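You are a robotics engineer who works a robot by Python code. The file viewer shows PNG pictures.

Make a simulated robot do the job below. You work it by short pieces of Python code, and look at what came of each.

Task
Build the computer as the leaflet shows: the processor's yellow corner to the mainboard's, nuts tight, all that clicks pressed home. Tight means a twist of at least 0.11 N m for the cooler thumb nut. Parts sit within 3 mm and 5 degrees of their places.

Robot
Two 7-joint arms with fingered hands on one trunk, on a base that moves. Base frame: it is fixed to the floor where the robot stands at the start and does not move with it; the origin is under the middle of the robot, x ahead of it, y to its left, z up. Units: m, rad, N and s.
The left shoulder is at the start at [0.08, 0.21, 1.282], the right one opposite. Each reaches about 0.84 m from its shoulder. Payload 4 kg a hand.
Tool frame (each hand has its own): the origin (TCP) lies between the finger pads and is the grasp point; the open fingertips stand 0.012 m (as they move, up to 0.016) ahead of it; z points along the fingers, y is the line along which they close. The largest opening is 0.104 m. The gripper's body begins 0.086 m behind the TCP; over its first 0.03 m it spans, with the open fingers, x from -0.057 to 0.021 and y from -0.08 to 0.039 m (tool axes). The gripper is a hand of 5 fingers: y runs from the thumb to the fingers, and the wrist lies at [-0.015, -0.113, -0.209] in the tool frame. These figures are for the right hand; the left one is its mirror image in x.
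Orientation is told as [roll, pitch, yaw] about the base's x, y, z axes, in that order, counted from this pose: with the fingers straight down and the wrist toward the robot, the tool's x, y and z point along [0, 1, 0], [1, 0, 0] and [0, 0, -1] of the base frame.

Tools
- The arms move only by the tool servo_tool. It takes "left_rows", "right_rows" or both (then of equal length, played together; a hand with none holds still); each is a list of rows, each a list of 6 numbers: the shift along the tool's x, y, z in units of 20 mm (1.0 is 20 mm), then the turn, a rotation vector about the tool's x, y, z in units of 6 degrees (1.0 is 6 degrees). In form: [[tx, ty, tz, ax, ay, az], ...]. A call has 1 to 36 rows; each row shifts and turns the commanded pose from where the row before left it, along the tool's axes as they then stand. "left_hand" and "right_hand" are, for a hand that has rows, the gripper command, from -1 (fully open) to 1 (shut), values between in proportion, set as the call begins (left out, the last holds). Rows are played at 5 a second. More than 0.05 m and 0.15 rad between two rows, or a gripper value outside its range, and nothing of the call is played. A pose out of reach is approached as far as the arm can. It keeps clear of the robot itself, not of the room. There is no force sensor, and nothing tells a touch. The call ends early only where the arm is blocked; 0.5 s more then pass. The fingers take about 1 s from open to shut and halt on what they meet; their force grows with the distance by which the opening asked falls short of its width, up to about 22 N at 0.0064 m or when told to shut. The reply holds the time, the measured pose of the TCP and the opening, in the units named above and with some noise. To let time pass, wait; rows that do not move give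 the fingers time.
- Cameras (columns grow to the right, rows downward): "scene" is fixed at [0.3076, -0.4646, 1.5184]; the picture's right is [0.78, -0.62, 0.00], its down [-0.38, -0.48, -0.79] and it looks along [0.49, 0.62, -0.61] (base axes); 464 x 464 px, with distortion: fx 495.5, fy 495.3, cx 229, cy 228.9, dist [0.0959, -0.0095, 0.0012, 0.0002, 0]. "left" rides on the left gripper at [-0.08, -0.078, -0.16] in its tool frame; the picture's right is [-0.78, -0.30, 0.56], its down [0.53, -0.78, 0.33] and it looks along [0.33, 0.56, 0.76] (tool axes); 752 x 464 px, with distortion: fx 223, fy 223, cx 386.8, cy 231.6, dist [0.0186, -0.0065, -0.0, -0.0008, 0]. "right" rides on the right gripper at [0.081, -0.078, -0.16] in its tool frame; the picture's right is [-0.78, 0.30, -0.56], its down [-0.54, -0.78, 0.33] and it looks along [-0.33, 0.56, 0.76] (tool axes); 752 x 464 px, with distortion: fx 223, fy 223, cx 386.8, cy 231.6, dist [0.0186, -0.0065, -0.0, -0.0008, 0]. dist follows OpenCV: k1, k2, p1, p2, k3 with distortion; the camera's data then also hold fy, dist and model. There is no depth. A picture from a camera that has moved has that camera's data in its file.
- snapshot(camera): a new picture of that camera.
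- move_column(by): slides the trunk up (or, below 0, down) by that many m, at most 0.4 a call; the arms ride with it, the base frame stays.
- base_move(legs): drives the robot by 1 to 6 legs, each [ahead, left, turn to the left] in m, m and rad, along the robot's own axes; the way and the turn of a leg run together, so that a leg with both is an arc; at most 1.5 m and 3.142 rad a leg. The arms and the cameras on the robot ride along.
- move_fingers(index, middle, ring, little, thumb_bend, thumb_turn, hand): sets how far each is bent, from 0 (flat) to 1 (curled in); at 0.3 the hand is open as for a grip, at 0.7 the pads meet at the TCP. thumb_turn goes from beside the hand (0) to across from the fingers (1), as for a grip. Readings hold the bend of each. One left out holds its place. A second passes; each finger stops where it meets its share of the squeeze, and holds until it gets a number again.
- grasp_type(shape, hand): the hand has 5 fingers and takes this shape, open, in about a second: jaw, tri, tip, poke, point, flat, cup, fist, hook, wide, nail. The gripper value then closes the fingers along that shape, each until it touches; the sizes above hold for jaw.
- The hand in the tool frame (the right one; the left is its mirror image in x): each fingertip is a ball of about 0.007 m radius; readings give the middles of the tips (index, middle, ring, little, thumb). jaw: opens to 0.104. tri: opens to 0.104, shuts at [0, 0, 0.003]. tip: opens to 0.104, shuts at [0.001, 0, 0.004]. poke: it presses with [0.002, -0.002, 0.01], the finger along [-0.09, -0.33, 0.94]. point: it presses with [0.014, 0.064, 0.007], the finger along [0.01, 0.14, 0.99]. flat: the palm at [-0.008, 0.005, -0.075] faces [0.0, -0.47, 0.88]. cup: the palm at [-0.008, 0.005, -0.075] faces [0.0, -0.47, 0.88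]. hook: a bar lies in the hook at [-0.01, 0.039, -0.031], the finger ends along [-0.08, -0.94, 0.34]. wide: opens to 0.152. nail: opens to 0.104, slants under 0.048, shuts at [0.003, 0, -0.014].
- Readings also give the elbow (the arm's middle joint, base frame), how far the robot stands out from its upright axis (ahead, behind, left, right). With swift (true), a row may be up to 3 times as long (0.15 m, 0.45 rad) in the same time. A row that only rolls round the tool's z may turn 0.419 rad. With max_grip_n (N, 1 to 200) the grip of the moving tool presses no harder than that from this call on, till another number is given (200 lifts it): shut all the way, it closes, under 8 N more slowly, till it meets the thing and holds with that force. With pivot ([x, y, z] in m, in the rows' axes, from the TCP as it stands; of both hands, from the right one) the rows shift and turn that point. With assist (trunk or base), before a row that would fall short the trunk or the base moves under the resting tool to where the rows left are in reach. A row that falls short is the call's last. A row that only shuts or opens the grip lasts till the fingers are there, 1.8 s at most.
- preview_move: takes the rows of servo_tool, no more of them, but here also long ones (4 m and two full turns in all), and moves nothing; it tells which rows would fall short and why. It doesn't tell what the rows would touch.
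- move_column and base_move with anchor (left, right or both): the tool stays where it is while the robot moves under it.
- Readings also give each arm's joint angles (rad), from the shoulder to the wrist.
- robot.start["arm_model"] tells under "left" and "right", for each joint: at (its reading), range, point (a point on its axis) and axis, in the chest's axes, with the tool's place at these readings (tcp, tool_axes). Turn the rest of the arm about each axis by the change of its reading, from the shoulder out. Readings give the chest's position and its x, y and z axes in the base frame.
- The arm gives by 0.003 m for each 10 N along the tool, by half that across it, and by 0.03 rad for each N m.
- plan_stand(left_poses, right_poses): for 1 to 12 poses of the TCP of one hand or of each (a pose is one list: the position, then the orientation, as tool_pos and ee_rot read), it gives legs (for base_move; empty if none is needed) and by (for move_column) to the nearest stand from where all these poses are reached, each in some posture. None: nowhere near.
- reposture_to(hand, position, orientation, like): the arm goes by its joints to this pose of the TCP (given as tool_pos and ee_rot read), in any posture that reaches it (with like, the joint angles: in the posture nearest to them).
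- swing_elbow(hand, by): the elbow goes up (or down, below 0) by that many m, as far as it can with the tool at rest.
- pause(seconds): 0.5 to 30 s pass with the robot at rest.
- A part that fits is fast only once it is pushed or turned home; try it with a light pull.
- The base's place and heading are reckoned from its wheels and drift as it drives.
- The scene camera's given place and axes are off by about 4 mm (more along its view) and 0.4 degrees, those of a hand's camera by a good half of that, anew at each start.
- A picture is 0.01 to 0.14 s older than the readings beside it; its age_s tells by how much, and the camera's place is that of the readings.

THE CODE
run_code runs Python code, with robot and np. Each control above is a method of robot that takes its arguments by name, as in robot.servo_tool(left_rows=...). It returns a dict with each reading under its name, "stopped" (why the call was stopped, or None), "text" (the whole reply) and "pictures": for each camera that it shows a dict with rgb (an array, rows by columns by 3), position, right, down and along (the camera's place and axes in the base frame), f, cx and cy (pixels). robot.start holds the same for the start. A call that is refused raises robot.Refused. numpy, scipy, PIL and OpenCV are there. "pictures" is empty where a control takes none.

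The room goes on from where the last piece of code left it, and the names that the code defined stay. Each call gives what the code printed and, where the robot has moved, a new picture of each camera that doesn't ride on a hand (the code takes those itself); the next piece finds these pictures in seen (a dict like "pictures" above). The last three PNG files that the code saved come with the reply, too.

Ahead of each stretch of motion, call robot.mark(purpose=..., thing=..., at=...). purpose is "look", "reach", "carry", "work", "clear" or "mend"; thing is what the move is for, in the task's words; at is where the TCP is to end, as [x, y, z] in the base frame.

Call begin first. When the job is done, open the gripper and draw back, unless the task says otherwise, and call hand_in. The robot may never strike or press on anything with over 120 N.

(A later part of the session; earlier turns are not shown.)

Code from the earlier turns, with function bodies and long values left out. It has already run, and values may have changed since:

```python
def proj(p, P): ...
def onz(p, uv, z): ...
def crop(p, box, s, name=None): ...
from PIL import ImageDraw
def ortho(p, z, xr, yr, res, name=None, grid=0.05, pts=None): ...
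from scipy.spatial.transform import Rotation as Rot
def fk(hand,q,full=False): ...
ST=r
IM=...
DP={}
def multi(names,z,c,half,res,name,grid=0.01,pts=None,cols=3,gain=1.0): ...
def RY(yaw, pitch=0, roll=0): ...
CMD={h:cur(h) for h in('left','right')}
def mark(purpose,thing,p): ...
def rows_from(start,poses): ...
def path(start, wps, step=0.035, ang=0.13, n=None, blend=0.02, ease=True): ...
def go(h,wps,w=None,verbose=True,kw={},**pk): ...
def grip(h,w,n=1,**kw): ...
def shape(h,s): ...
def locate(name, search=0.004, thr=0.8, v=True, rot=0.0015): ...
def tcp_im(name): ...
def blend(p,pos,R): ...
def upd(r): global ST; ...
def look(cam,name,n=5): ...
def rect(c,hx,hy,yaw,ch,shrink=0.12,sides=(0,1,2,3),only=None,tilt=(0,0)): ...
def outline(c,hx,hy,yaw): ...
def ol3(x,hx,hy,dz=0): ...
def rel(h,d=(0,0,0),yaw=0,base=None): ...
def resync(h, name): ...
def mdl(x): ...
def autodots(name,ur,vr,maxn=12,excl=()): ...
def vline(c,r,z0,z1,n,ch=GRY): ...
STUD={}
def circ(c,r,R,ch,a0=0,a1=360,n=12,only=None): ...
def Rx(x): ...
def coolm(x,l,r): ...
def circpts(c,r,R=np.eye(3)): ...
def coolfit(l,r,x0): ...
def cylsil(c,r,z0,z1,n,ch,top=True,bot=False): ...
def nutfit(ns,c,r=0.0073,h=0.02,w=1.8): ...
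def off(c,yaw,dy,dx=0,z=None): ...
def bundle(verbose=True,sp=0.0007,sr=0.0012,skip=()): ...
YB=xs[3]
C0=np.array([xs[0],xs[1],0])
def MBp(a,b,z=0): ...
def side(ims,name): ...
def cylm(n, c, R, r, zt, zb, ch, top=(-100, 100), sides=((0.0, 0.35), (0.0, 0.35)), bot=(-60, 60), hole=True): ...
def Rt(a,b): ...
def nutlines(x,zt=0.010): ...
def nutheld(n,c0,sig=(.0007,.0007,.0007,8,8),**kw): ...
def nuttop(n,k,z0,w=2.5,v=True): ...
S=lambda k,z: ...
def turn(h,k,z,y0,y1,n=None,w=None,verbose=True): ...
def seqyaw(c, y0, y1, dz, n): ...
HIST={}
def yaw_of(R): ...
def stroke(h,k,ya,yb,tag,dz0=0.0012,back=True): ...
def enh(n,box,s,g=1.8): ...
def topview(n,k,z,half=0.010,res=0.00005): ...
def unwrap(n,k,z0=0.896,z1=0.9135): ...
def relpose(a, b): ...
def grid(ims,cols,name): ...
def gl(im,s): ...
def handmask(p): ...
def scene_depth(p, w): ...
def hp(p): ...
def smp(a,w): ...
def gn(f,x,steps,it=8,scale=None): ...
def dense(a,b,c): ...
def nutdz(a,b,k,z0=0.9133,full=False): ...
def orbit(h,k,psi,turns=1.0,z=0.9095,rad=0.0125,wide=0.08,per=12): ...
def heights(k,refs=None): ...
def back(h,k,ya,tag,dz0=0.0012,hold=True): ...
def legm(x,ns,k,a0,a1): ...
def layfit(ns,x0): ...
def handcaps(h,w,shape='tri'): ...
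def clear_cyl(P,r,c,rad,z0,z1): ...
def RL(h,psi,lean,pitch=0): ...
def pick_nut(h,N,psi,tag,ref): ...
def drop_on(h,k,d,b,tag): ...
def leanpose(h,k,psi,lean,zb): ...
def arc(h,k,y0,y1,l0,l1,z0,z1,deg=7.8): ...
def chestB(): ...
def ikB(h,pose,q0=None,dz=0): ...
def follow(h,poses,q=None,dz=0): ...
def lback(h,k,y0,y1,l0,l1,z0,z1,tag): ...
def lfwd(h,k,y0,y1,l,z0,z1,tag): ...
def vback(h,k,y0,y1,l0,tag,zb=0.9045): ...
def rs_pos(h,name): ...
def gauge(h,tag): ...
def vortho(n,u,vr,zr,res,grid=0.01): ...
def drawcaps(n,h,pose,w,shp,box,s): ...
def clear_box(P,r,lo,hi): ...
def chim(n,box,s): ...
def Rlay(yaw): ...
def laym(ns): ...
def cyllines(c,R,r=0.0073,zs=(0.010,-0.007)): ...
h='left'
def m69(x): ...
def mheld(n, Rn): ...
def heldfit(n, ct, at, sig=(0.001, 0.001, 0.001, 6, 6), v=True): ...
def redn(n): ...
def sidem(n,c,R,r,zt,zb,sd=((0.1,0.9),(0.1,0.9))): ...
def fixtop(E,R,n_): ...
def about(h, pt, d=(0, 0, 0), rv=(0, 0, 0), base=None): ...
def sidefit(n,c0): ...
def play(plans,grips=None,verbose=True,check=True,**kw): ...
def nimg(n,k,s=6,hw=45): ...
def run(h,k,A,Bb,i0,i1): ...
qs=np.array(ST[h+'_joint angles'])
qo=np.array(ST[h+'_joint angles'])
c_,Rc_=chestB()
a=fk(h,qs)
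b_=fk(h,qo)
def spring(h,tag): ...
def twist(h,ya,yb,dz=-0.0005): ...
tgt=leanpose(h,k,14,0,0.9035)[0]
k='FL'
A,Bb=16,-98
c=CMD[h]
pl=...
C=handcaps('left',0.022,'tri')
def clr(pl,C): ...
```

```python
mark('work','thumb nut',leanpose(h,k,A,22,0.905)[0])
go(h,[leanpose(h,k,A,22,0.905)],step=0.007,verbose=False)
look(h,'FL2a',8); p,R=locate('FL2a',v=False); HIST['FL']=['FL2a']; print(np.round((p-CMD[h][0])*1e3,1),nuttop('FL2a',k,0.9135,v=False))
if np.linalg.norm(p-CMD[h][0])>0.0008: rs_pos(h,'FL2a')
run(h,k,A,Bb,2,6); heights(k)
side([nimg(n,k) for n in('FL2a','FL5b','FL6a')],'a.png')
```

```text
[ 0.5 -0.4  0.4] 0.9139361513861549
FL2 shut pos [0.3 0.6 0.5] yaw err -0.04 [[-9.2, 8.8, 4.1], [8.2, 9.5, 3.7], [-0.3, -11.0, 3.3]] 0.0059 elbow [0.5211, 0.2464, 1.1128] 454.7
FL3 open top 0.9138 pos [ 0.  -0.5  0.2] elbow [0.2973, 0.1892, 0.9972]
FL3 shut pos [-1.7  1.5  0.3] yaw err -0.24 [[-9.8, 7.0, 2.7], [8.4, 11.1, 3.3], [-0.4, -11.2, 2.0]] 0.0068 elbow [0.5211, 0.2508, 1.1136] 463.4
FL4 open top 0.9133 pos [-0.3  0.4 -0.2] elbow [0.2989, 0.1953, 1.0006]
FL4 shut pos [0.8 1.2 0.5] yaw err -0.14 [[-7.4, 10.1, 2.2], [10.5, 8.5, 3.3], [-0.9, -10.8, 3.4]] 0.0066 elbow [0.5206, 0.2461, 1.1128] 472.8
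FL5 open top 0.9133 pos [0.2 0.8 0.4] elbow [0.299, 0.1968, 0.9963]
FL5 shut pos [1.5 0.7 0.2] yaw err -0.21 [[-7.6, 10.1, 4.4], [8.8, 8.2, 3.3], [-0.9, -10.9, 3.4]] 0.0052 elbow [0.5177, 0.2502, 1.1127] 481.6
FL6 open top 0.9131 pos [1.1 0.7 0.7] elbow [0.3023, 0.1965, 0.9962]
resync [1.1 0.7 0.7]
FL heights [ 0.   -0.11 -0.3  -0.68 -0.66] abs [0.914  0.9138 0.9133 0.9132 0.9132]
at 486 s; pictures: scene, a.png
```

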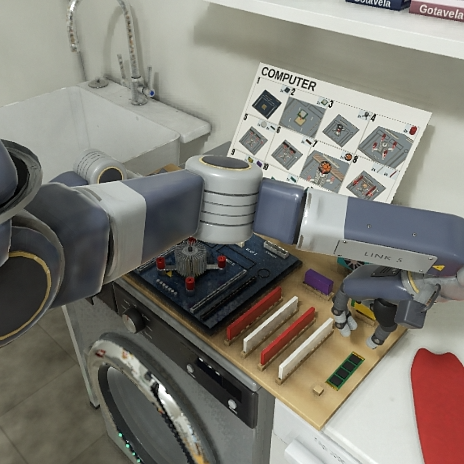

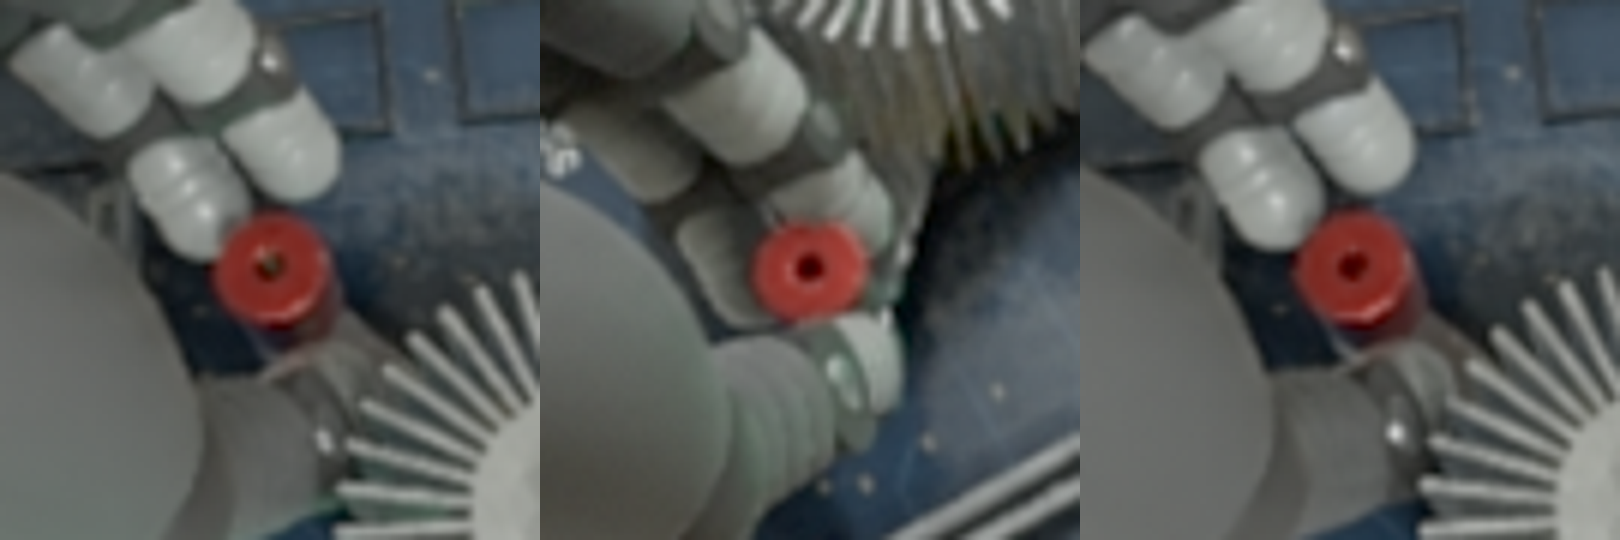

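```python
run(h,k,A,Bb,6,9); heights(k)
lfwd(h,k,A,Bb,22,0.9042,0.9028,'FL9')
vback(h,k,Bb,2,22,'FL10')
if np.linalg.norm(tcp_im('FL10a')[0]-CMD[h][0])>0.0006: rs_pos(h,'FL10a'); go(h,[leanpose(h,k,2,0,0.9045)],n=1,verbose=False)
stroke(h,k,2,-76,'FL10',back=False); spring(h,'FL10')
```

```text
FL6 shut pos [-1.8  0.6  0.5] yaw err -0.01 [[-7.7, 5.8, 3.3], [8.8, 10.4, 3.7], [-0.9, -11.8, 2.5]] 0.0067 elbow [0.5187, 0.2475, 1.112] 490.8
FL7 open top 0.9130 pos [-0.2  0.2 -0.2] elbow [0.2962, 0.2003, 0.9932]
FL7 shut pos [0.2 0.6 0.1] yaw err -0.22 [[-7.8, 9.0, 4.0], [8.9, 9.4, 2.8], [0.1, -11.3, 1.9]] 0.0075 elbow [0.5192, 0.2472, 1.1146] 500.3
FL8 open top 0.9127 pos [-0.8  0.6 -0.9] elbow [0.2982, 0.2022, 0.9934]
resync [-0.8  0.6 -0.9]
FL8 shut pos [ 1.   0.8 -0.3] yaw err -0.05 [[-9.9, 7.9, 3.2], [9.3, 8.8, 3.5], [0.2, -11.0, 2.5]] 0.0058 elbow [0.5207, 0.2513, 1.1133] 509.3
FL9 open top 0.9121 pos [1.3 0.5 1.2] elbow [0.3004, 0.2017, 0.994]
resync [1.3 0.5 1.2]
FL heights [ 0.   -0.15 -0.34 -0.69 -0.69 -0.83 -1.22 -1.39] abs [0.914  0.9138 0.9133 0.9132 0.9132 0.9129 0.9127 0.912 ]
FL9 shut pos [ 0.4  0.1 -0.1] yaw err 0.18 [[-10.5, 8.3, 4.0], [9.5, 9.1, 3.1], [-0.3, -12.2, 1.5]] 0.0067 elbow [0.5217, 0.2494, 1.1161] 518.6
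FL10 open top 0.9120 pos [-0. -1. -1.]
resync [-0. -1. -1.]
FL10 shut  pos [2.4 0.2 1.5] yaw err -0.08 [[-10.2, 9.8, 4.4], [5.5, 9.3, 3.9], [-1.3, -11.7, 2.4]] 0.0049 526.4
FL10 shut-open: tool shift [ 2.93  0.71 -0.77] rot(B) [-0.162 -0.824 -0.075] rot(tool) [-0.36  0.76  0.08] 0.056 [[-10.2, 9.8, 4.4], [5.5, 9.3, 3.9], [-1.3, -11.7, 2.4]] dq [ 0.    -0.002 -0.002  0.005  0.005  0.005 -0.009] [0.69, 0.68, 1.0, 1.0, 0.65, 1.0]
at 528 s; pictures: scene
```

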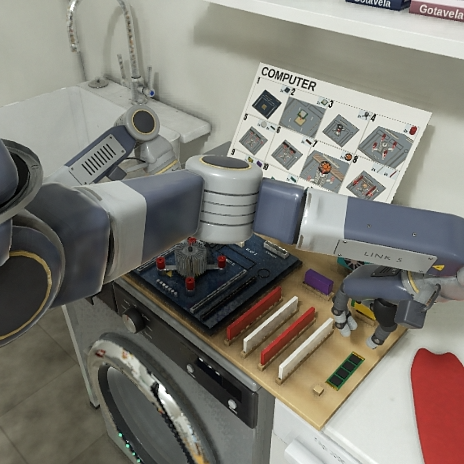

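```python
side([nimg(n,k,7,65) for n in('FL10s','FL10o')],'a.png')
look('right','R80',20); look('scene','S80',20)
c=proj(IM['R80'],S(k,0.92))[0].astype(int); a=enh('R80',(c[0]-40,c[1]-45,c[0]+40,c[1]+35),11,1.6)
side([a],'b.png')
C=handcaps('left',0.006,'tri'); p,R=tcp_im('FL10s'); X=p+C[:,:3]@R.T
print([round(clear_cyl(X[i:i+1],C[i:i+1,3],C0,0.0283,0.88,0.9327)*1e3,1) for i in range(18)])
for n in('FL10s','FL10o'): print(np.round((tcp_im(n)[0]-S(k,0.9033))*1e3,1))
```

```text
[np.float64(10.3), np.float64(9.6), np.float64(8.9), np.float64(8.2), np.float64(7.5), np.float64(6.9), np.float64(6.9), np.float64(6.1), np.float64(5.3), np.float64(4.7), np.float64(5.6), np.float64(8.0), np.float64(8.0), np.float64(13.9), np.float64(20.8), np.float64(28.1), np.float64(35.6), np.float64(43.3)]
[2.4 0.2 5. ]
[-0.6  0.2  4.3]
at 528 s; pictures: a.png, b.png
```

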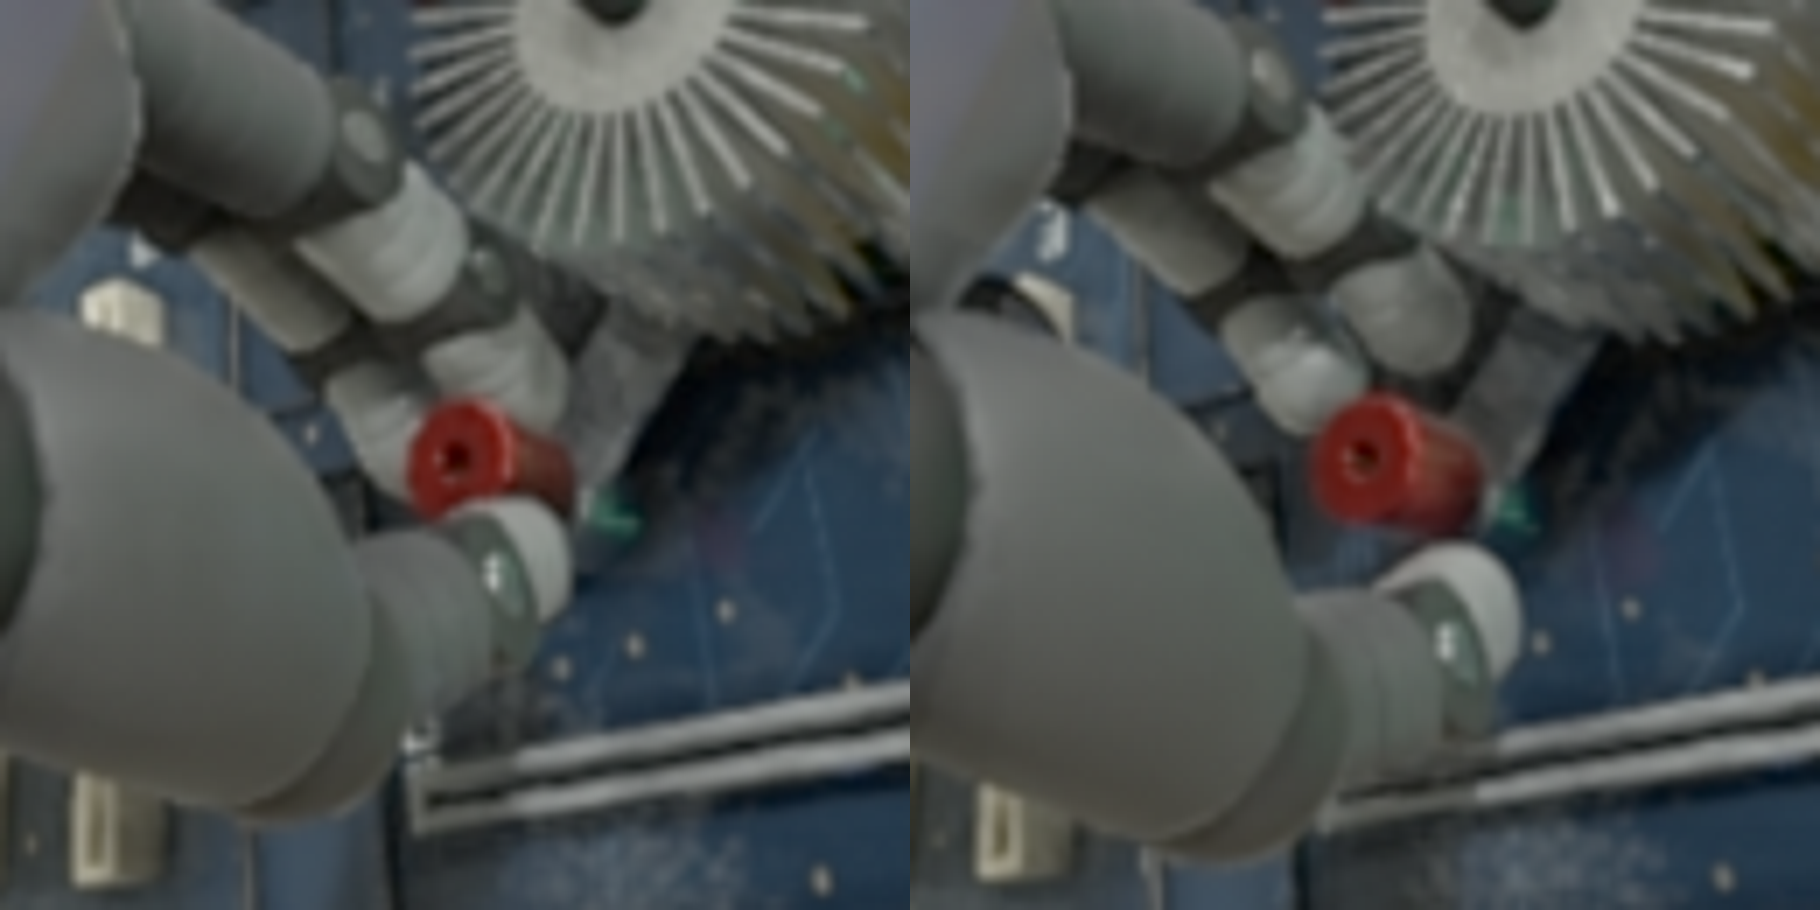

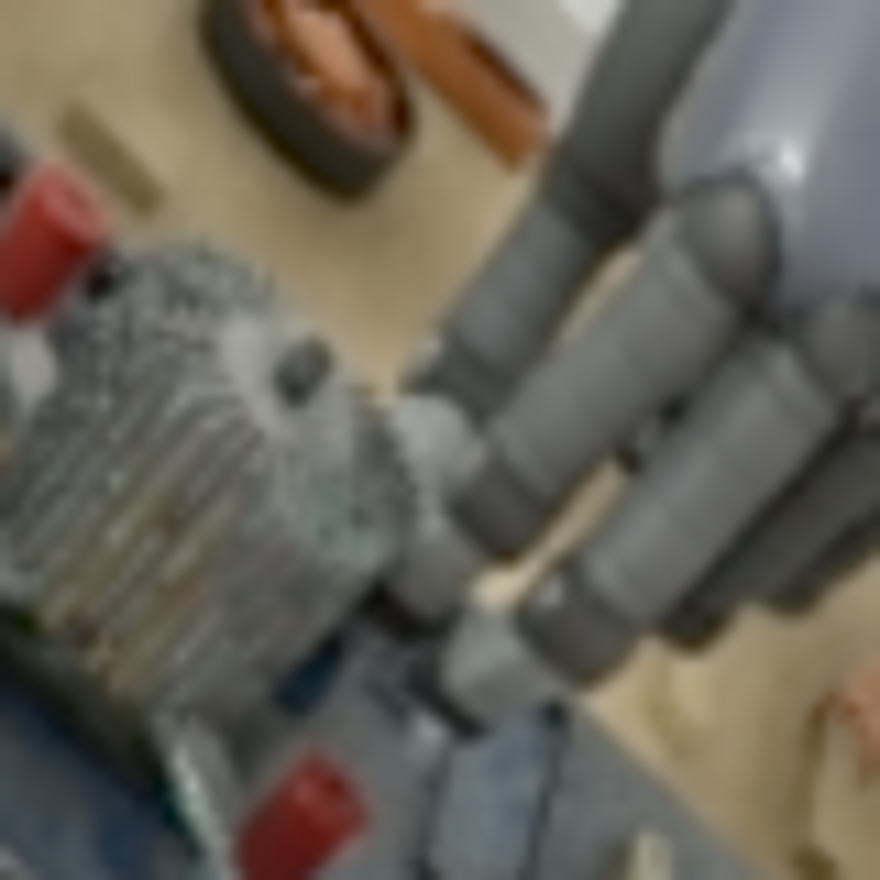

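```python
def vs(h,k,ya,yb,tag,ref,z=0.9033):
    rs_pos(h,ref); c=CMD[h]; y0=yaw_of(c[1]); tgt=leanpose(h,k,ya,0,z)[0]
    play({h:[(tgt+[0,0,0.0008],R) for p,R in seqyaw(c,y0,ya,0,int(abs(ya-y0)/19)+2)]},verbose=False)
    n=tag+'a'; look(h,n,10); p,R=locate(n,v=False); HIST[k].append(n); print(tag,'top %.4f'%nuttop(n,k,0.912,v=False),np.round((p-CMD[h][0])*1e3,1))
    c=CMD[h]; play({h:[c]+seqyaw(c,ya,yb,-0.0008,int(abs(ya-yb)/13)+2)},{h:1.0},verbose=False,max_grip_n=200)
    spring(h,tag)
vs(h,k,2,-74,'FL11','FL10o')
```

```text
resync [-0.6  0.2  0.8]
FL11 top 0.9116 [ 0.7 -0.2 -0.4]
FL11 shut-open: tool shift [-0.26 -0.13  0.2 ] rot(B) [ 0.048 -0.065 -0.226] rot(tool) [0.03 0.08 0.23] 0.05 [[-8.8, 8.0, 3.6], [9.3, 8.0, 3.6], [-0.7, -12.2, 2.2]] dq [ 0.002  0.     0.     0.     0.    -0.002 -0.003] [0.69, 0.7, 1.0, 1.0, 0.65, 1.0]
at 534 s; pictures: scene
```

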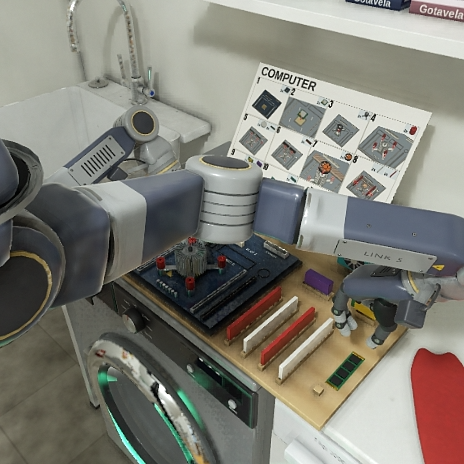

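```python
vs(h,k,2,-74,'FL12','FL11o')
```

```text
resync [ 0.9  0.  -0. ]
FL12 top 0.9115 [-0.7 -0.5 -0.1]
FL12 shut-open: tool shift [-0.38 -0.26 -0.07] rot(B) [-0.092 -0.079 -0.211] rot(tool) [-0.11  0.05  0.21] 0.039 [[-9.2, 7.1, 3.0], [7.7, 10.6, 3.8], [-1.6, -11.0, 3.2]] dq [ 0.    -0.002  0.     0.003  0.002 -0.002 -0.002] [0.7, 0.67, 1.0, 1.0, 0.66, 1.0]
at 540 s; pictures: scene
```

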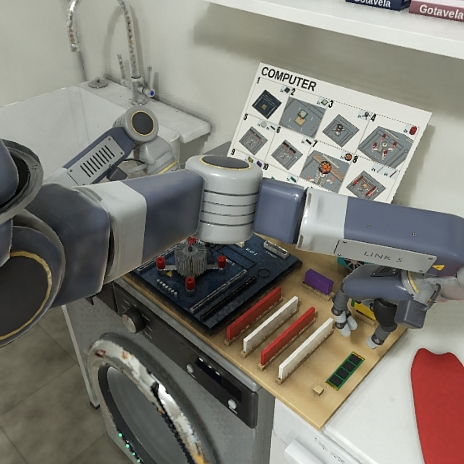

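```python
vs(h,k,2,-74,'FL13','FL12o')
```

```text
resync [-0.5  0.   0.1]
FL13 top 0.9114 [-0.2 -0.4 -0.6]
FL13 shut-open: tool shift [ 0.77 -0.15  0.56] rot(B) [-0.111 -0.074 -0.187] rot(tool) [-0.13  0.04  0.19] 0.054 [[-9.7, 9.5, 4.3], [10.0, 6.9, 3.9], [-2.9, -10.5, 3.4]] dq [ 0.    -0.001  0.     0.     0.004 -0.002 -0.003] [0.69, 0.7, 1.0, 1.0, 0.67, 1.0]
at 545 s; pictures: scene
```

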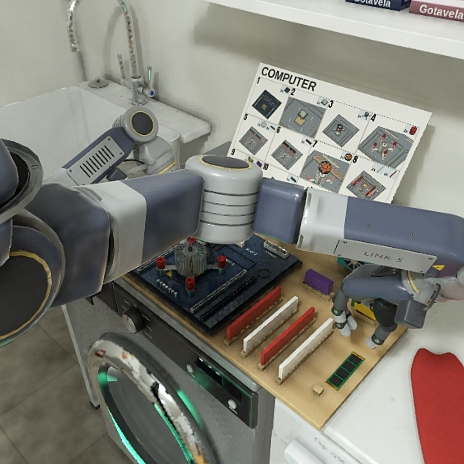

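```python
vs(h,k,2,-74,'FL14','FL13o')
```

```text
resync [-0.1  0.1 -0.1]
FL14 top 0.9115 [ 0.6  0.2 -0. ]
FL14 shut-open: tool shift [ 2.84 -1.63  0.35] rot(B) [-0.146 -0.303  0.229] rot(tool) [-0.22  0.25 -0.23] 0.063 [[-10.4, 9.3, 3.4], [9.1, 4.7, 2.0], [-9.1, -8.2, 1.8]] dq [ 0.004 -0.003  0.     0.003  0.003  0.004 -0.006] [0.67, 0.71, 1.0, 1.0, 0.68, 0.98]
at 551 s; pictures: scene
```

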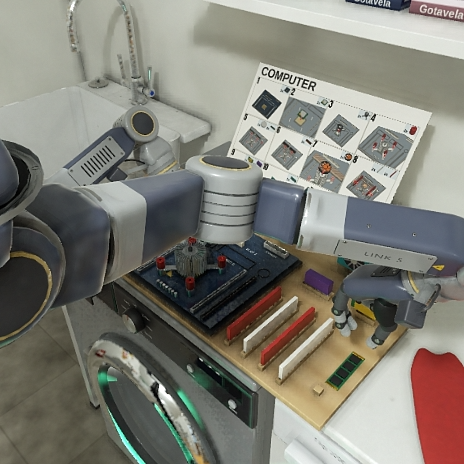

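```python
vs(h,k,-36,-74,'FL15','FL14o')
print('right',ST['right_elbow'],ST['right_joint angles'])
```

```text
resync [-0.5 -0.4 -0.5]
FL15 top 0.9117 [0.8 0.5 0.5]
FL15 shut-open: tool shift [ 1.41 -2.01  0.27] rot(B) [ 0.002 -0.101 -0.122] rot(tool) [-0.03  0.1   0.12] 0.062 [[-12.1, 8.8, 5.2], [8.2, 4.6, 2.3], [-4.1, -10.2, 2.2]] dq [ 0.004  0.     0.     0.     0.    -0.002 -0.007] [0.67, 0.71, 1.0, 1.0, 0.67, 1.0]
right [0.6067, -0.0654, 1.188] [-0.033, 1.246, 1.489, 1.052, -0.867, -2.014, -2.491]
at 556 s; pictures: scene
```

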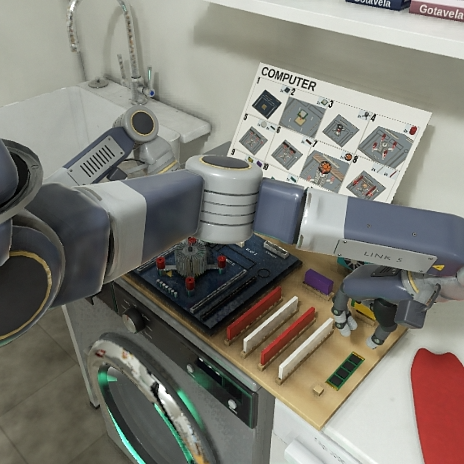

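```python
rs_pos(h,'FL15o'); c=CMD[h]; tgt=leanpose(h,k,0,0,0.9033)[0]
play({h:[(tgt,R) for p,R in seqyaw(c,-74,-40,0,3)]},verbose=False)
c=CMD[h]; pl=[c]+seqyaw(c,-40,-72,0,4); play({h:pl},{h:1.0},verbose=False,max_grip_n=200)
look(h,'Ta',15); locate('Ta',v=False); t1=np.round(np.array(ST[h+'_fingertips'])[[0,1,4]]*1e3,1).tolist(); q1=np.array(ST[h+'_joint angles'])
upd(robot.pause(seconds=1.5))
look(h,'Tb',15); locate('Tb',v=False); t2=np.round(np.array(ST[h+'_fingertips'])[[0,1,4]]*1e3,1).tolist(); q2=np.array(ST[h+'_joint angles'])
print(t1,t2,np.round(q2-q1,3),relpose('Ta','Tb'))
for n in('Ta','Tb'):
    p,R=tcp_im(n); print(n,np.round(R.T@(p-CMD[h][0])*1e3,2),np.round(np.degrees(Rot.from_matrix(R@CMD[h][1].T).as_rotvec()),2))
```

```text
resync [0.6 0.  0.2]
[[-9.1, 12.2, 4.5], [10.5, 6.4, 4.0], [-4.4, -9.6, 2.4]] [[-9.9, 10.8, 4.0], [10.0, 5.8, 1.7], [-1.7, -10.2, 2.1]] [0.    0.    0.    0.    0.002 0.    0.002] (array([-0.03,  0.25, -0.18]), array([-0.03 ,  0.034,  0.057]), 0.057)
Ta [ 2.02 -1.81  0.48] [-0.24 -0.32  0.24]
Tb [ 2.09 -2.06  0.74] [-0.28 -0.3   0.31]
at 561 s; pictures: scene
```

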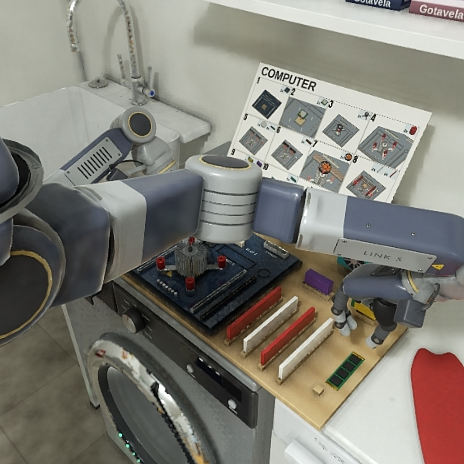

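```python
R=CMD[h][1]; d=R@np.array([0.0018,-0.0018,0]); go(h,[rel(h,d)],n=2,ease=False,verbose=False)
upd(robot.pause(seconds=0.7))
spring(h,'Tc'); print(relpose('Tb','Tcs'))
for n in('Tcs','Tco'):
    p,R=tcp_im(n); print(n,np.round(R.T@(p-CMD[h][0])*1e3,2),np.round(np.degrees(Rot.from_matrix(R@CMD[h][1].T).as_rotvec()),2))
b3=(355,235,435,315)
side([enh(n,b3,7,1.6) for n in('Ta','Tb','Tcs')],'a.png')
```

```text
Tc shut-open: tool shift [ 0.57 -1.78  0.46] rot(B) [0.09  0.035 0.217] rot(tool) [ 0.1  -0.01 -0.22] 0.083 [[-12.9, 3.9, 2.0], [9.8, 6.4, 3.4], [0.0, -8.9, 2.3]] dq [ 0.    -0.002  0.002  0.001 -0.002  0.002  0.   ] [0.71, 0.7, 1.0, 1.0, 0.67, 1.0]
(array([-0.69,  1.5 , -0.2 ]), array([0.073, 0.151, 0.054]), 0.067)
Tcs [ 0.09 -1.98  0.9 ] [-0.19 -0.16  0.39]
Tco [-0.51 -0.17  0.25] [-0.27 -0.15  0.15]
at 563 s; pictures: scene, a.png
```

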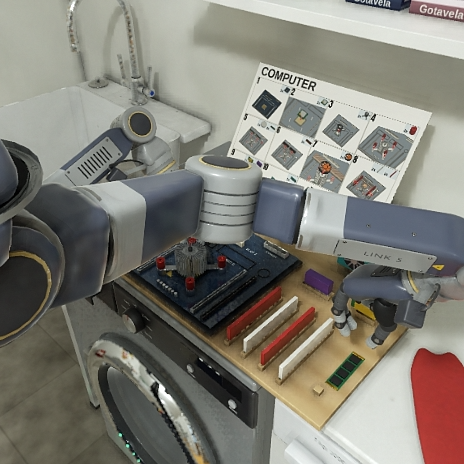

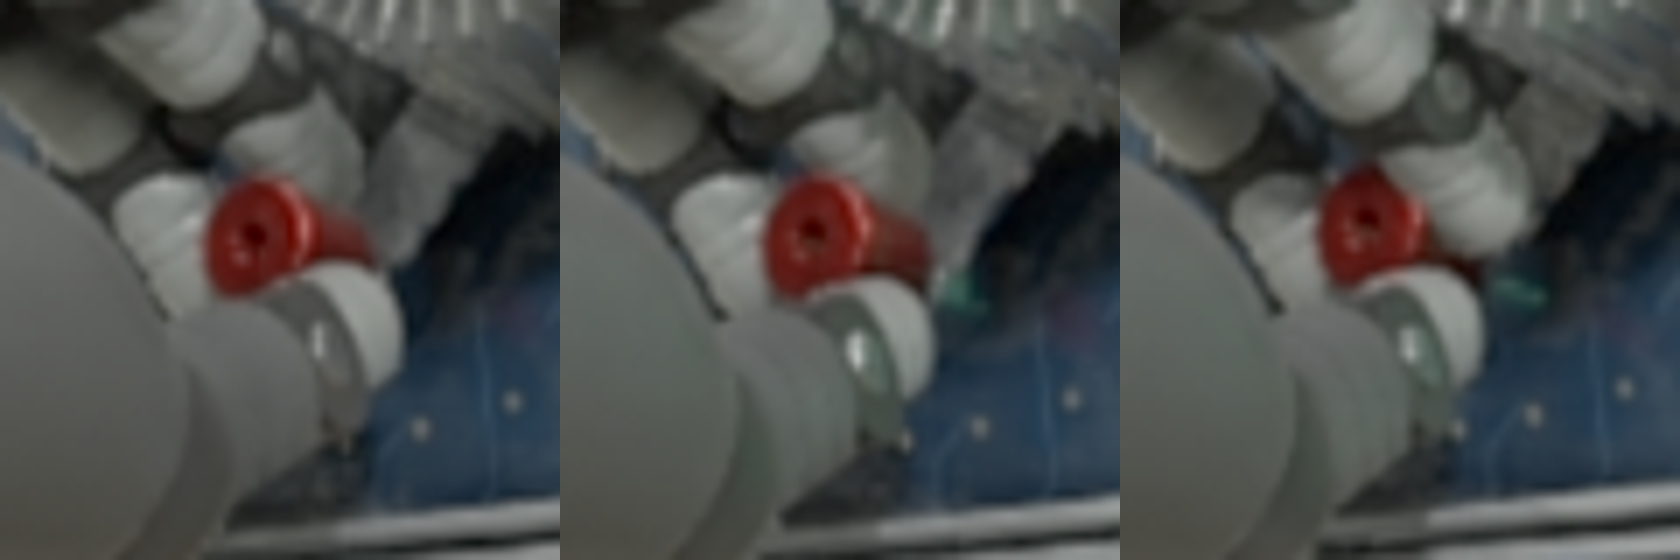

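```python
h='left'; rs_pos(h,'Tco')
HSP=np.array([0.722,0.385,0.945]); mark('clear','thumb nut',HSP)
go(h,[rel(h,(0.001,0.001,0.035)),(np.array([0.74,0.16,0.965]),RY(-78)),(HSP,RY(-90))],blend=0.012)
mark('reach','SSD',(0.723,-0.295,0.86))
shape('right','nail')
look('left','L81',10); locate('L81'); look('right','R81',10); locate('R81'); look('scene','S81',10)
crop(IM['L81'],(0,0,752,464),2,'a.png'); crop(IM['R81'],(0,0,752,464),2,'b.png')
```

```text
resync [-0.5  0.  -0.2]
left pos [0.722  0.3872 0.9425] rpy [-6.000e-02 -5.700e-01 -9.014e+01] w 0.0235 cmd-meas [-0.  -2.2  2.5] [ 0.57 -0.06  0.14] t 566.0
right nail [0.31, 0.91, 0.95, 0.96, 0.34, 0.98] [[0.0003, 0.0589, 0.0027], [-0.009, -0.0051, -0.0433], [-0.0255, -0.0063, -0.0559], [-0.036, -0.0101, -0.0621], [0.0, -0.0584, 0.002]] 0.0928
L81  tri(0.83 2.0 -0.1) power(0.93 0.4 -3.0) caps(0.90 0.5 -1.7) ssdFa(0.88 -0.9 2.2) ssdFb(0.88 1.5 -1.7) lf02(0.95 -0.1 0.1) d5(0.91 3.7 3.3) d8(0.93 -0.8 0.2) d9(0.95 1.4 -2.4) d10(0.94 0.4 1.1) d14(0.83 0.9 1.2) compL2a(0.85 -0.0 -1.2) compL2b(0.86 0.4 -1.1) a47(0.84 3.8 -1.8) gfan1(0.86 0.5 2.2)
L81 9 dp [-0.2  1.1 -0.3 -0.  -0.8 -1.5] rms 0.3137
R81  ssd2(0.84 0.4 2.2) slot1(0.84 0.6 1.7) slot2(0.82 -0.7 1.9) ssd1(0.94 0.4 2.3) caps(0.88 -0.1 2.0) lf00(0.95 0.3 2.3) lf01(0.96 0.2 2.1) lf10(0.96 0.6 2.0) lf11(0.96 0.4 1.8) lf12(0.93 0.3 1.3) lf20(0.96 0.8 1.9) lf21(0.97 0.9 1.9) lf22(0.94 0.8 1.2) lf23(0.93 0.4 0.8) d9(0.97 3.0 2.1) d10(0.91 0.5 -2.5) d11(0.90 -0.5 2.0) d13(0.95 -1.5 2.2) compL2a(0.81 -2.1 1.5) a46(0.90 1.5 1.6) a47(0.86 -0.5 3.1) ssdRa(0.93 0.3 0.6)
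R81 19 dp [-0.1 -0.2 -0.3 -1.  -0.2 -1.1] rms 0.226
at 567 s; pictures: scene, a.png, b.png
```

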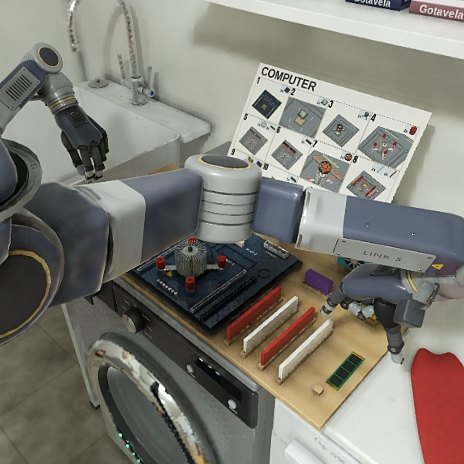

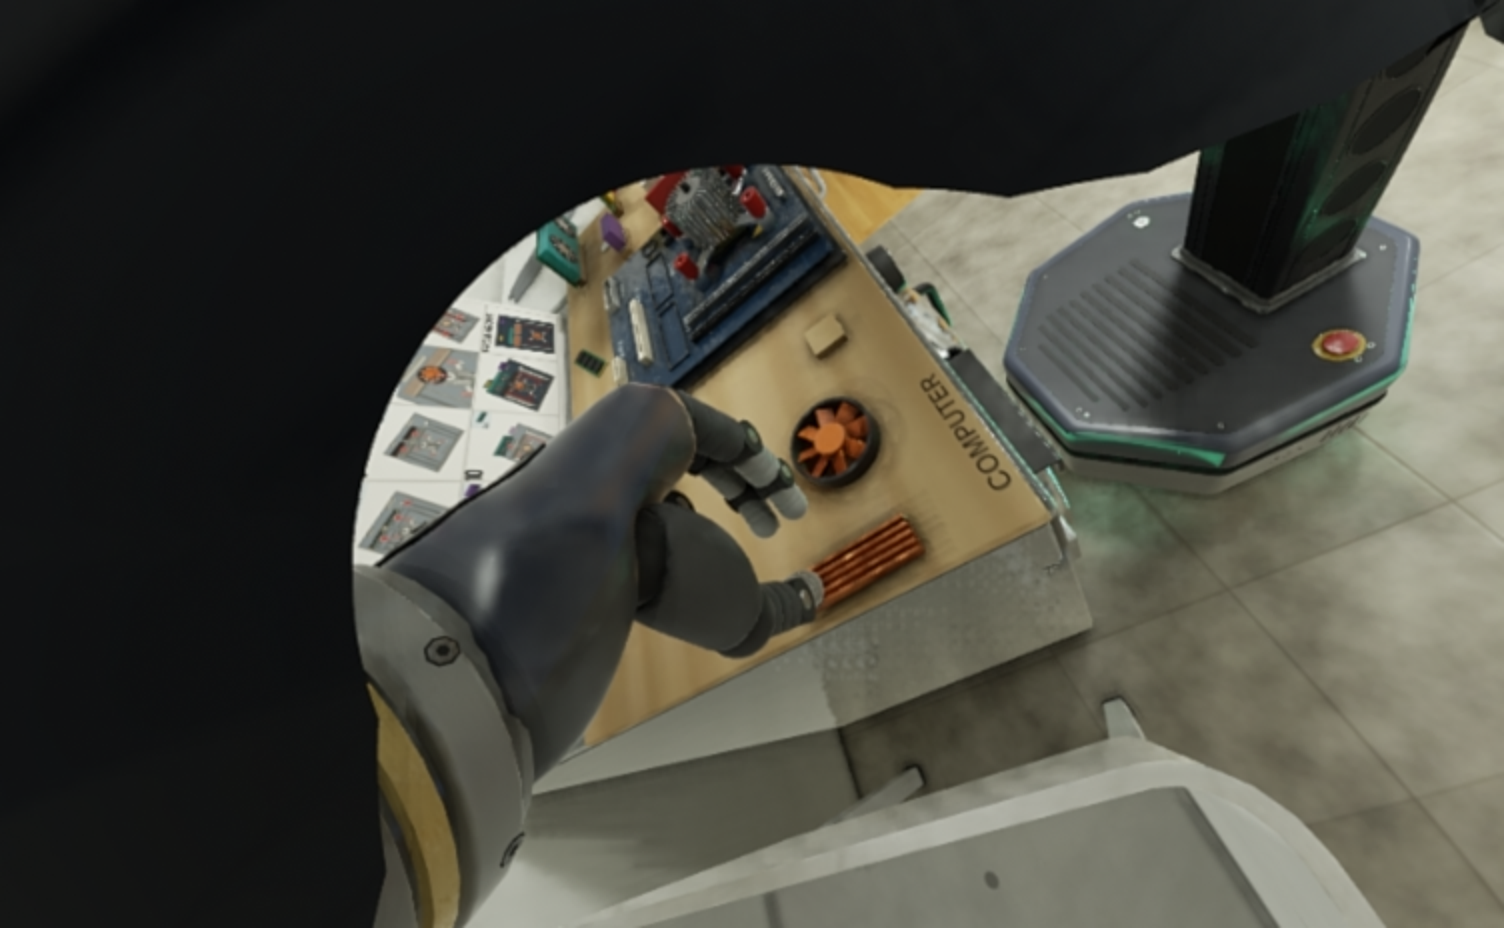

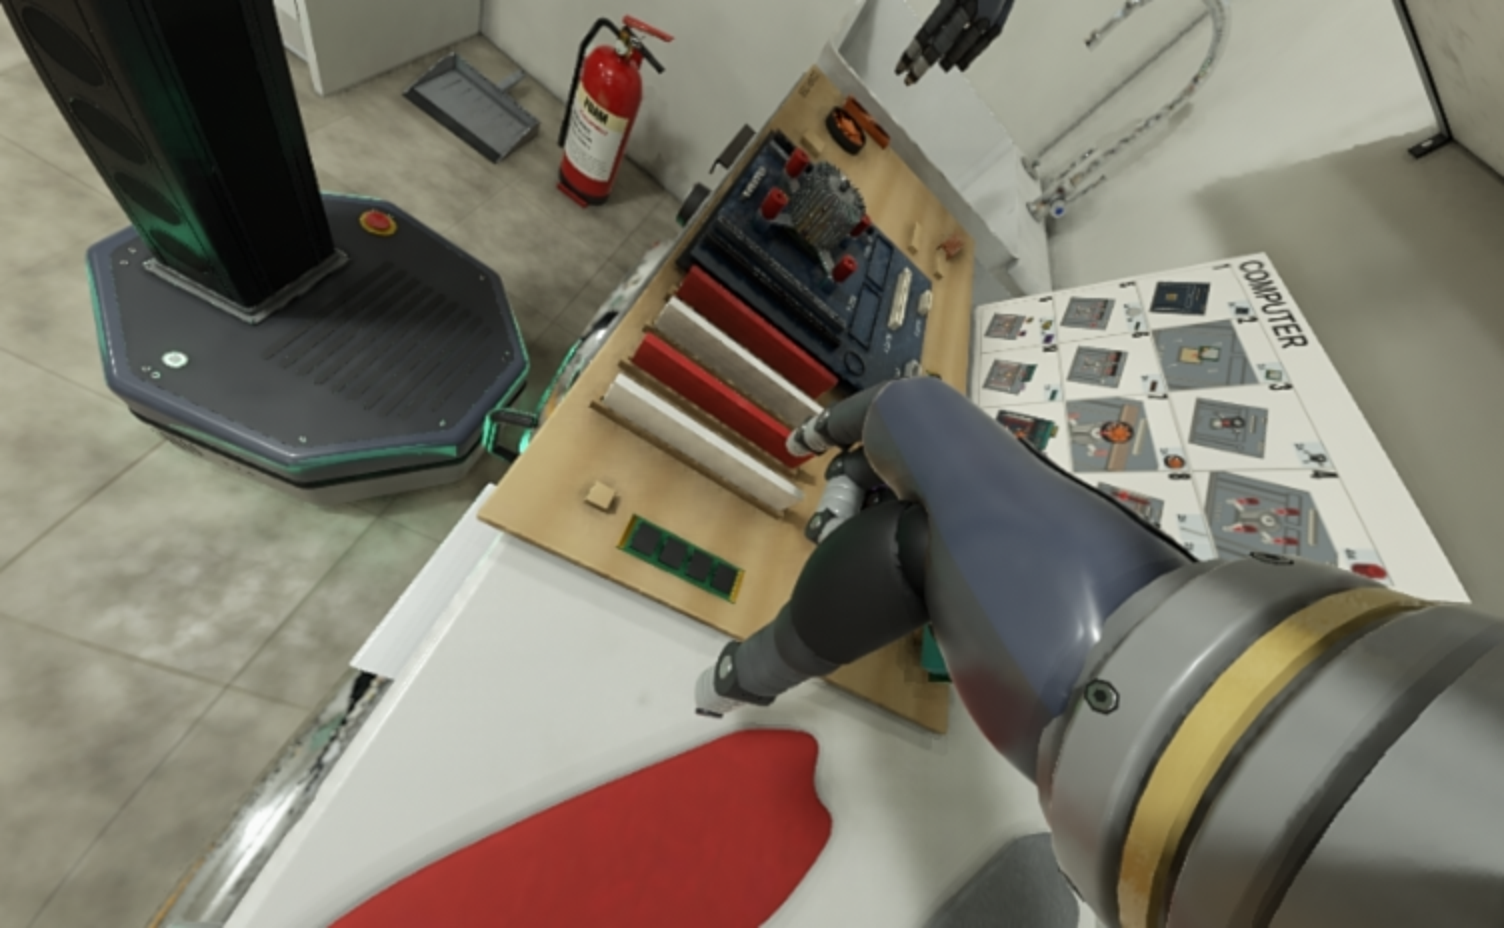

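```python
GR=(-1,1,-0.2)
multi(['R81','R68','S81'],0.8625,(0.723,-0.295),(0.05,0.025),0.00012,'a.png',gain=1.3)
multi(['R60','FL2p','L72','R68'],0.879,(0.795,0.035),(0.022,0.125),0.00016,'b.png',cols=1,gain=1.8)
```

```text
at 567 s; pictures: a.png, b.png
```

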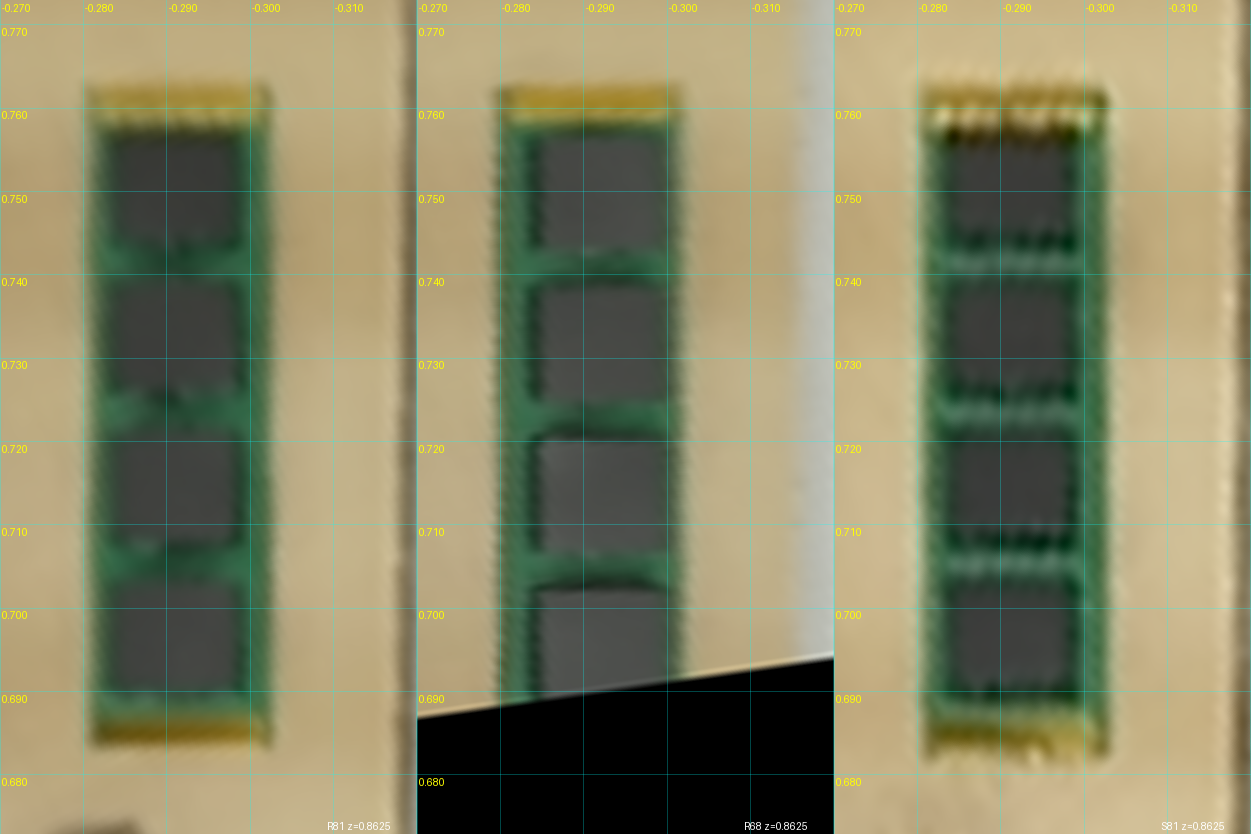

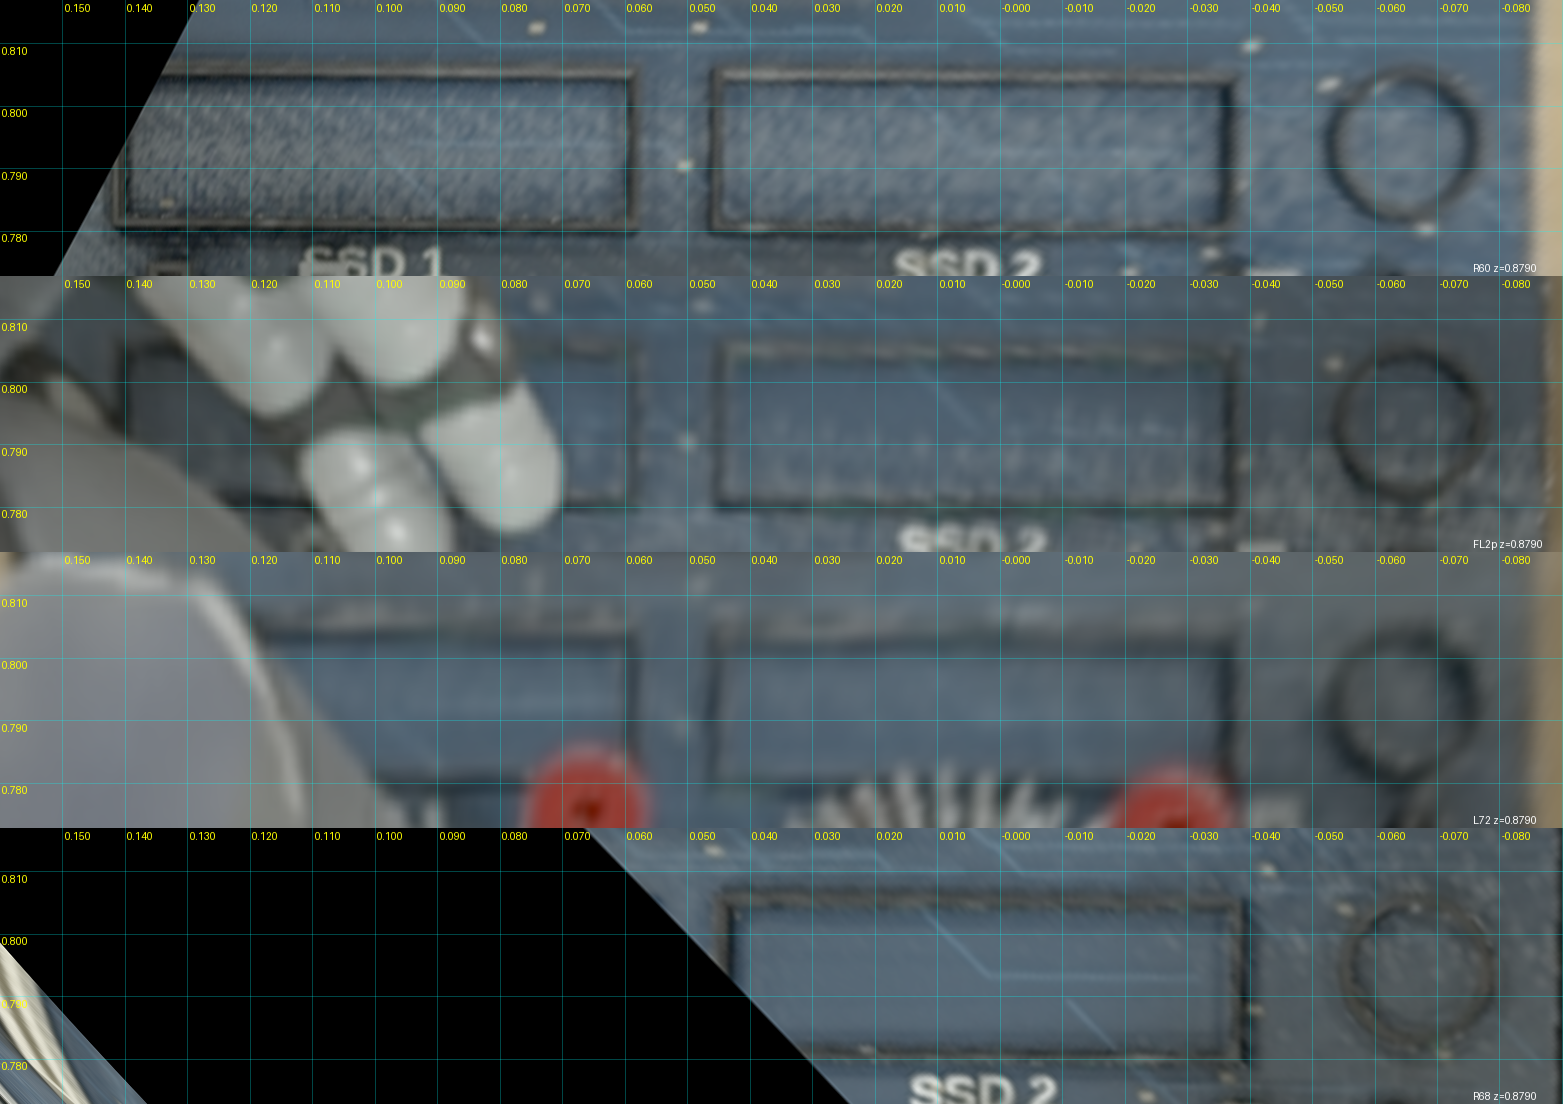

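```python
def best_views(P,n=8,pool=None):
    out=[]
    for m,p in IM.items():
        if m not in DP or p.get('cam')=='scene' or (pool and m not in pool): continue
        w=proj(p,np.array(P))[0]; d=np.array(P)-p['position']
        if d@p['along']>0 and 15<w[0]<737 and 15<w[1]<449:
            if handmask(p)[int(w[1]),int(w[0])] if False else False: continue
            out.append((np.linalg.norm(d),m,np.round(d[:2]/-d[2],2).tolist(),w.astype(int).tolist()))
    out.sort(); return out[:n]
seen_=set()
for o in best_views((0.793,0.005,0.878),200):
    key=(round(o[2][0]*4),round(o[2][1]*4))
    if key not in seen_: seen_.add(key); print(round(o[0],3),o[1:])
```

```text
0.185 ('R62', [-0.17, 0.61], [50, 188])
0.197 ('NL10a', [0.24, 0.02], [630, 293])
0.202 ('R67', [0.33, 0.24], [324, 374])
0.205 ('NR13b', [0.27, -0.36], [208, 208])
0.223 ('FL1b', [0.64, 0.11], [377, 377])
0.224 ('g6', [0.43, -0.48], [261, 173])
0.231 ('NL3a', [0.45, 0.0], [587, 364])
0.234 ('NR10b', [0.46, -0.31], [220, 280])
0.238 ('FR3b', [0.67, -0.37], [371, 228])
0.238 ('FR11d', [0.67, -0.38], [372, 230])
0.249 ('R25', [0.8, 0.33], [407, 274])
0.261 ('FL9b', [0.24, -0.72], [334, 252])
0.267 ('L7', [0.95, -0.62], [329, 293])
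0.269 ('NLo', [0.97, 0.14], [449, 147])
0.271 ('Tb', [0.79, -0.65], [369, 226])
0.292 ('L5', [1.3, -0.86], [541, 20])
0.295 ('R68', [0.15, 0.56], [64, 208])
0.295 ('NR7a', [1.02, 0.04], [413, 191])
0.303 ('NL9b', [1.01, -0.34], [403, 172])
0.315 ('R19', [0.45, 1.68], [433, 156])
0.315 ('L2', [1.01, -0.67], [544, 66])
0.324 ('R21', [0.41, 1.53], [425, 163])
0.357 ('R18', [0.32, 1.13], [400, 186])
0.414 ('R1', [0.5, 0.21], [255, 191])
0.416 ('L34', [0.56, -2.37], [330, 112])
0.436 ('L35', [0.43, -1.85], [349, 130])
0.473 ('R81', [0.64, 1.63], [432, 156])
0.498 ('L1', [0.24, -0.47], [643, 199])
0.537 ('L81', [0.67, -2.05], [328, 139])
0.585 ('R0', [1.18, 0.43], [255, 69])
at 567 s; pictures: none, as the robot has not moved
```

```python
def topo(names,z,c,half,res,lines=(),cols=1,gain=1.8,name='a.png',grid_=0.01):
    ims=[]
    for n in names:
        p=dict(IM[n]); p['rgb']=255*(np.clip(p['rgb'],0,255)/255)**(1/gain)
        im=ortho(p,z,(c[0]-half[0],c[0]+half[0]),(c[1]-half[1],c[1]+half[1]),res,None,grid_); d=ImageDraw.Draw(im,'RGBA')
        for L in lines:
            Q=onz(IM[n],proj(IM[n],np.array(L)),z); d.line([((c[1]+half[1]-q[1])/res,(c[0]+half[0]-q[0])/res) for q in Q],fill=(255,0,255,150))
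        d.text((im.width-90,im.height-14),n,fill=(255,255,255,255)); ims.append(im)
    grid(ims,cols,name)
def box2(c,hx,hy,yaw=None):
    R=Rot.from_euler('z',YB if yaw is None else yaw,degrees=True).as_matrix(); return np.array([np.array(c)+R@np.array([a*hx,b*hy,0]) for a,b in((1,1),(1,-1),(-1,-1),(-1,1),(1,1))])
F2=np.array([0.7930,0.0043,0.8782]); RG=np.array([0.7935,-0.0655,0.8782])
topo(['R62','NL10a','NR13b','FL9b','R68','R25'],0.8782,(0.793,-0.017),(0.017,0.07),0.00016,[box2(F2,0.0135,0.0425),circpts(RG,0.0123)],cols=2,grid_=None)
print(C0,YB)
```

```text
[0.70325085 0.03464301 0.        ] -0.498883793758507
at 567 s; pictures: a.png
```

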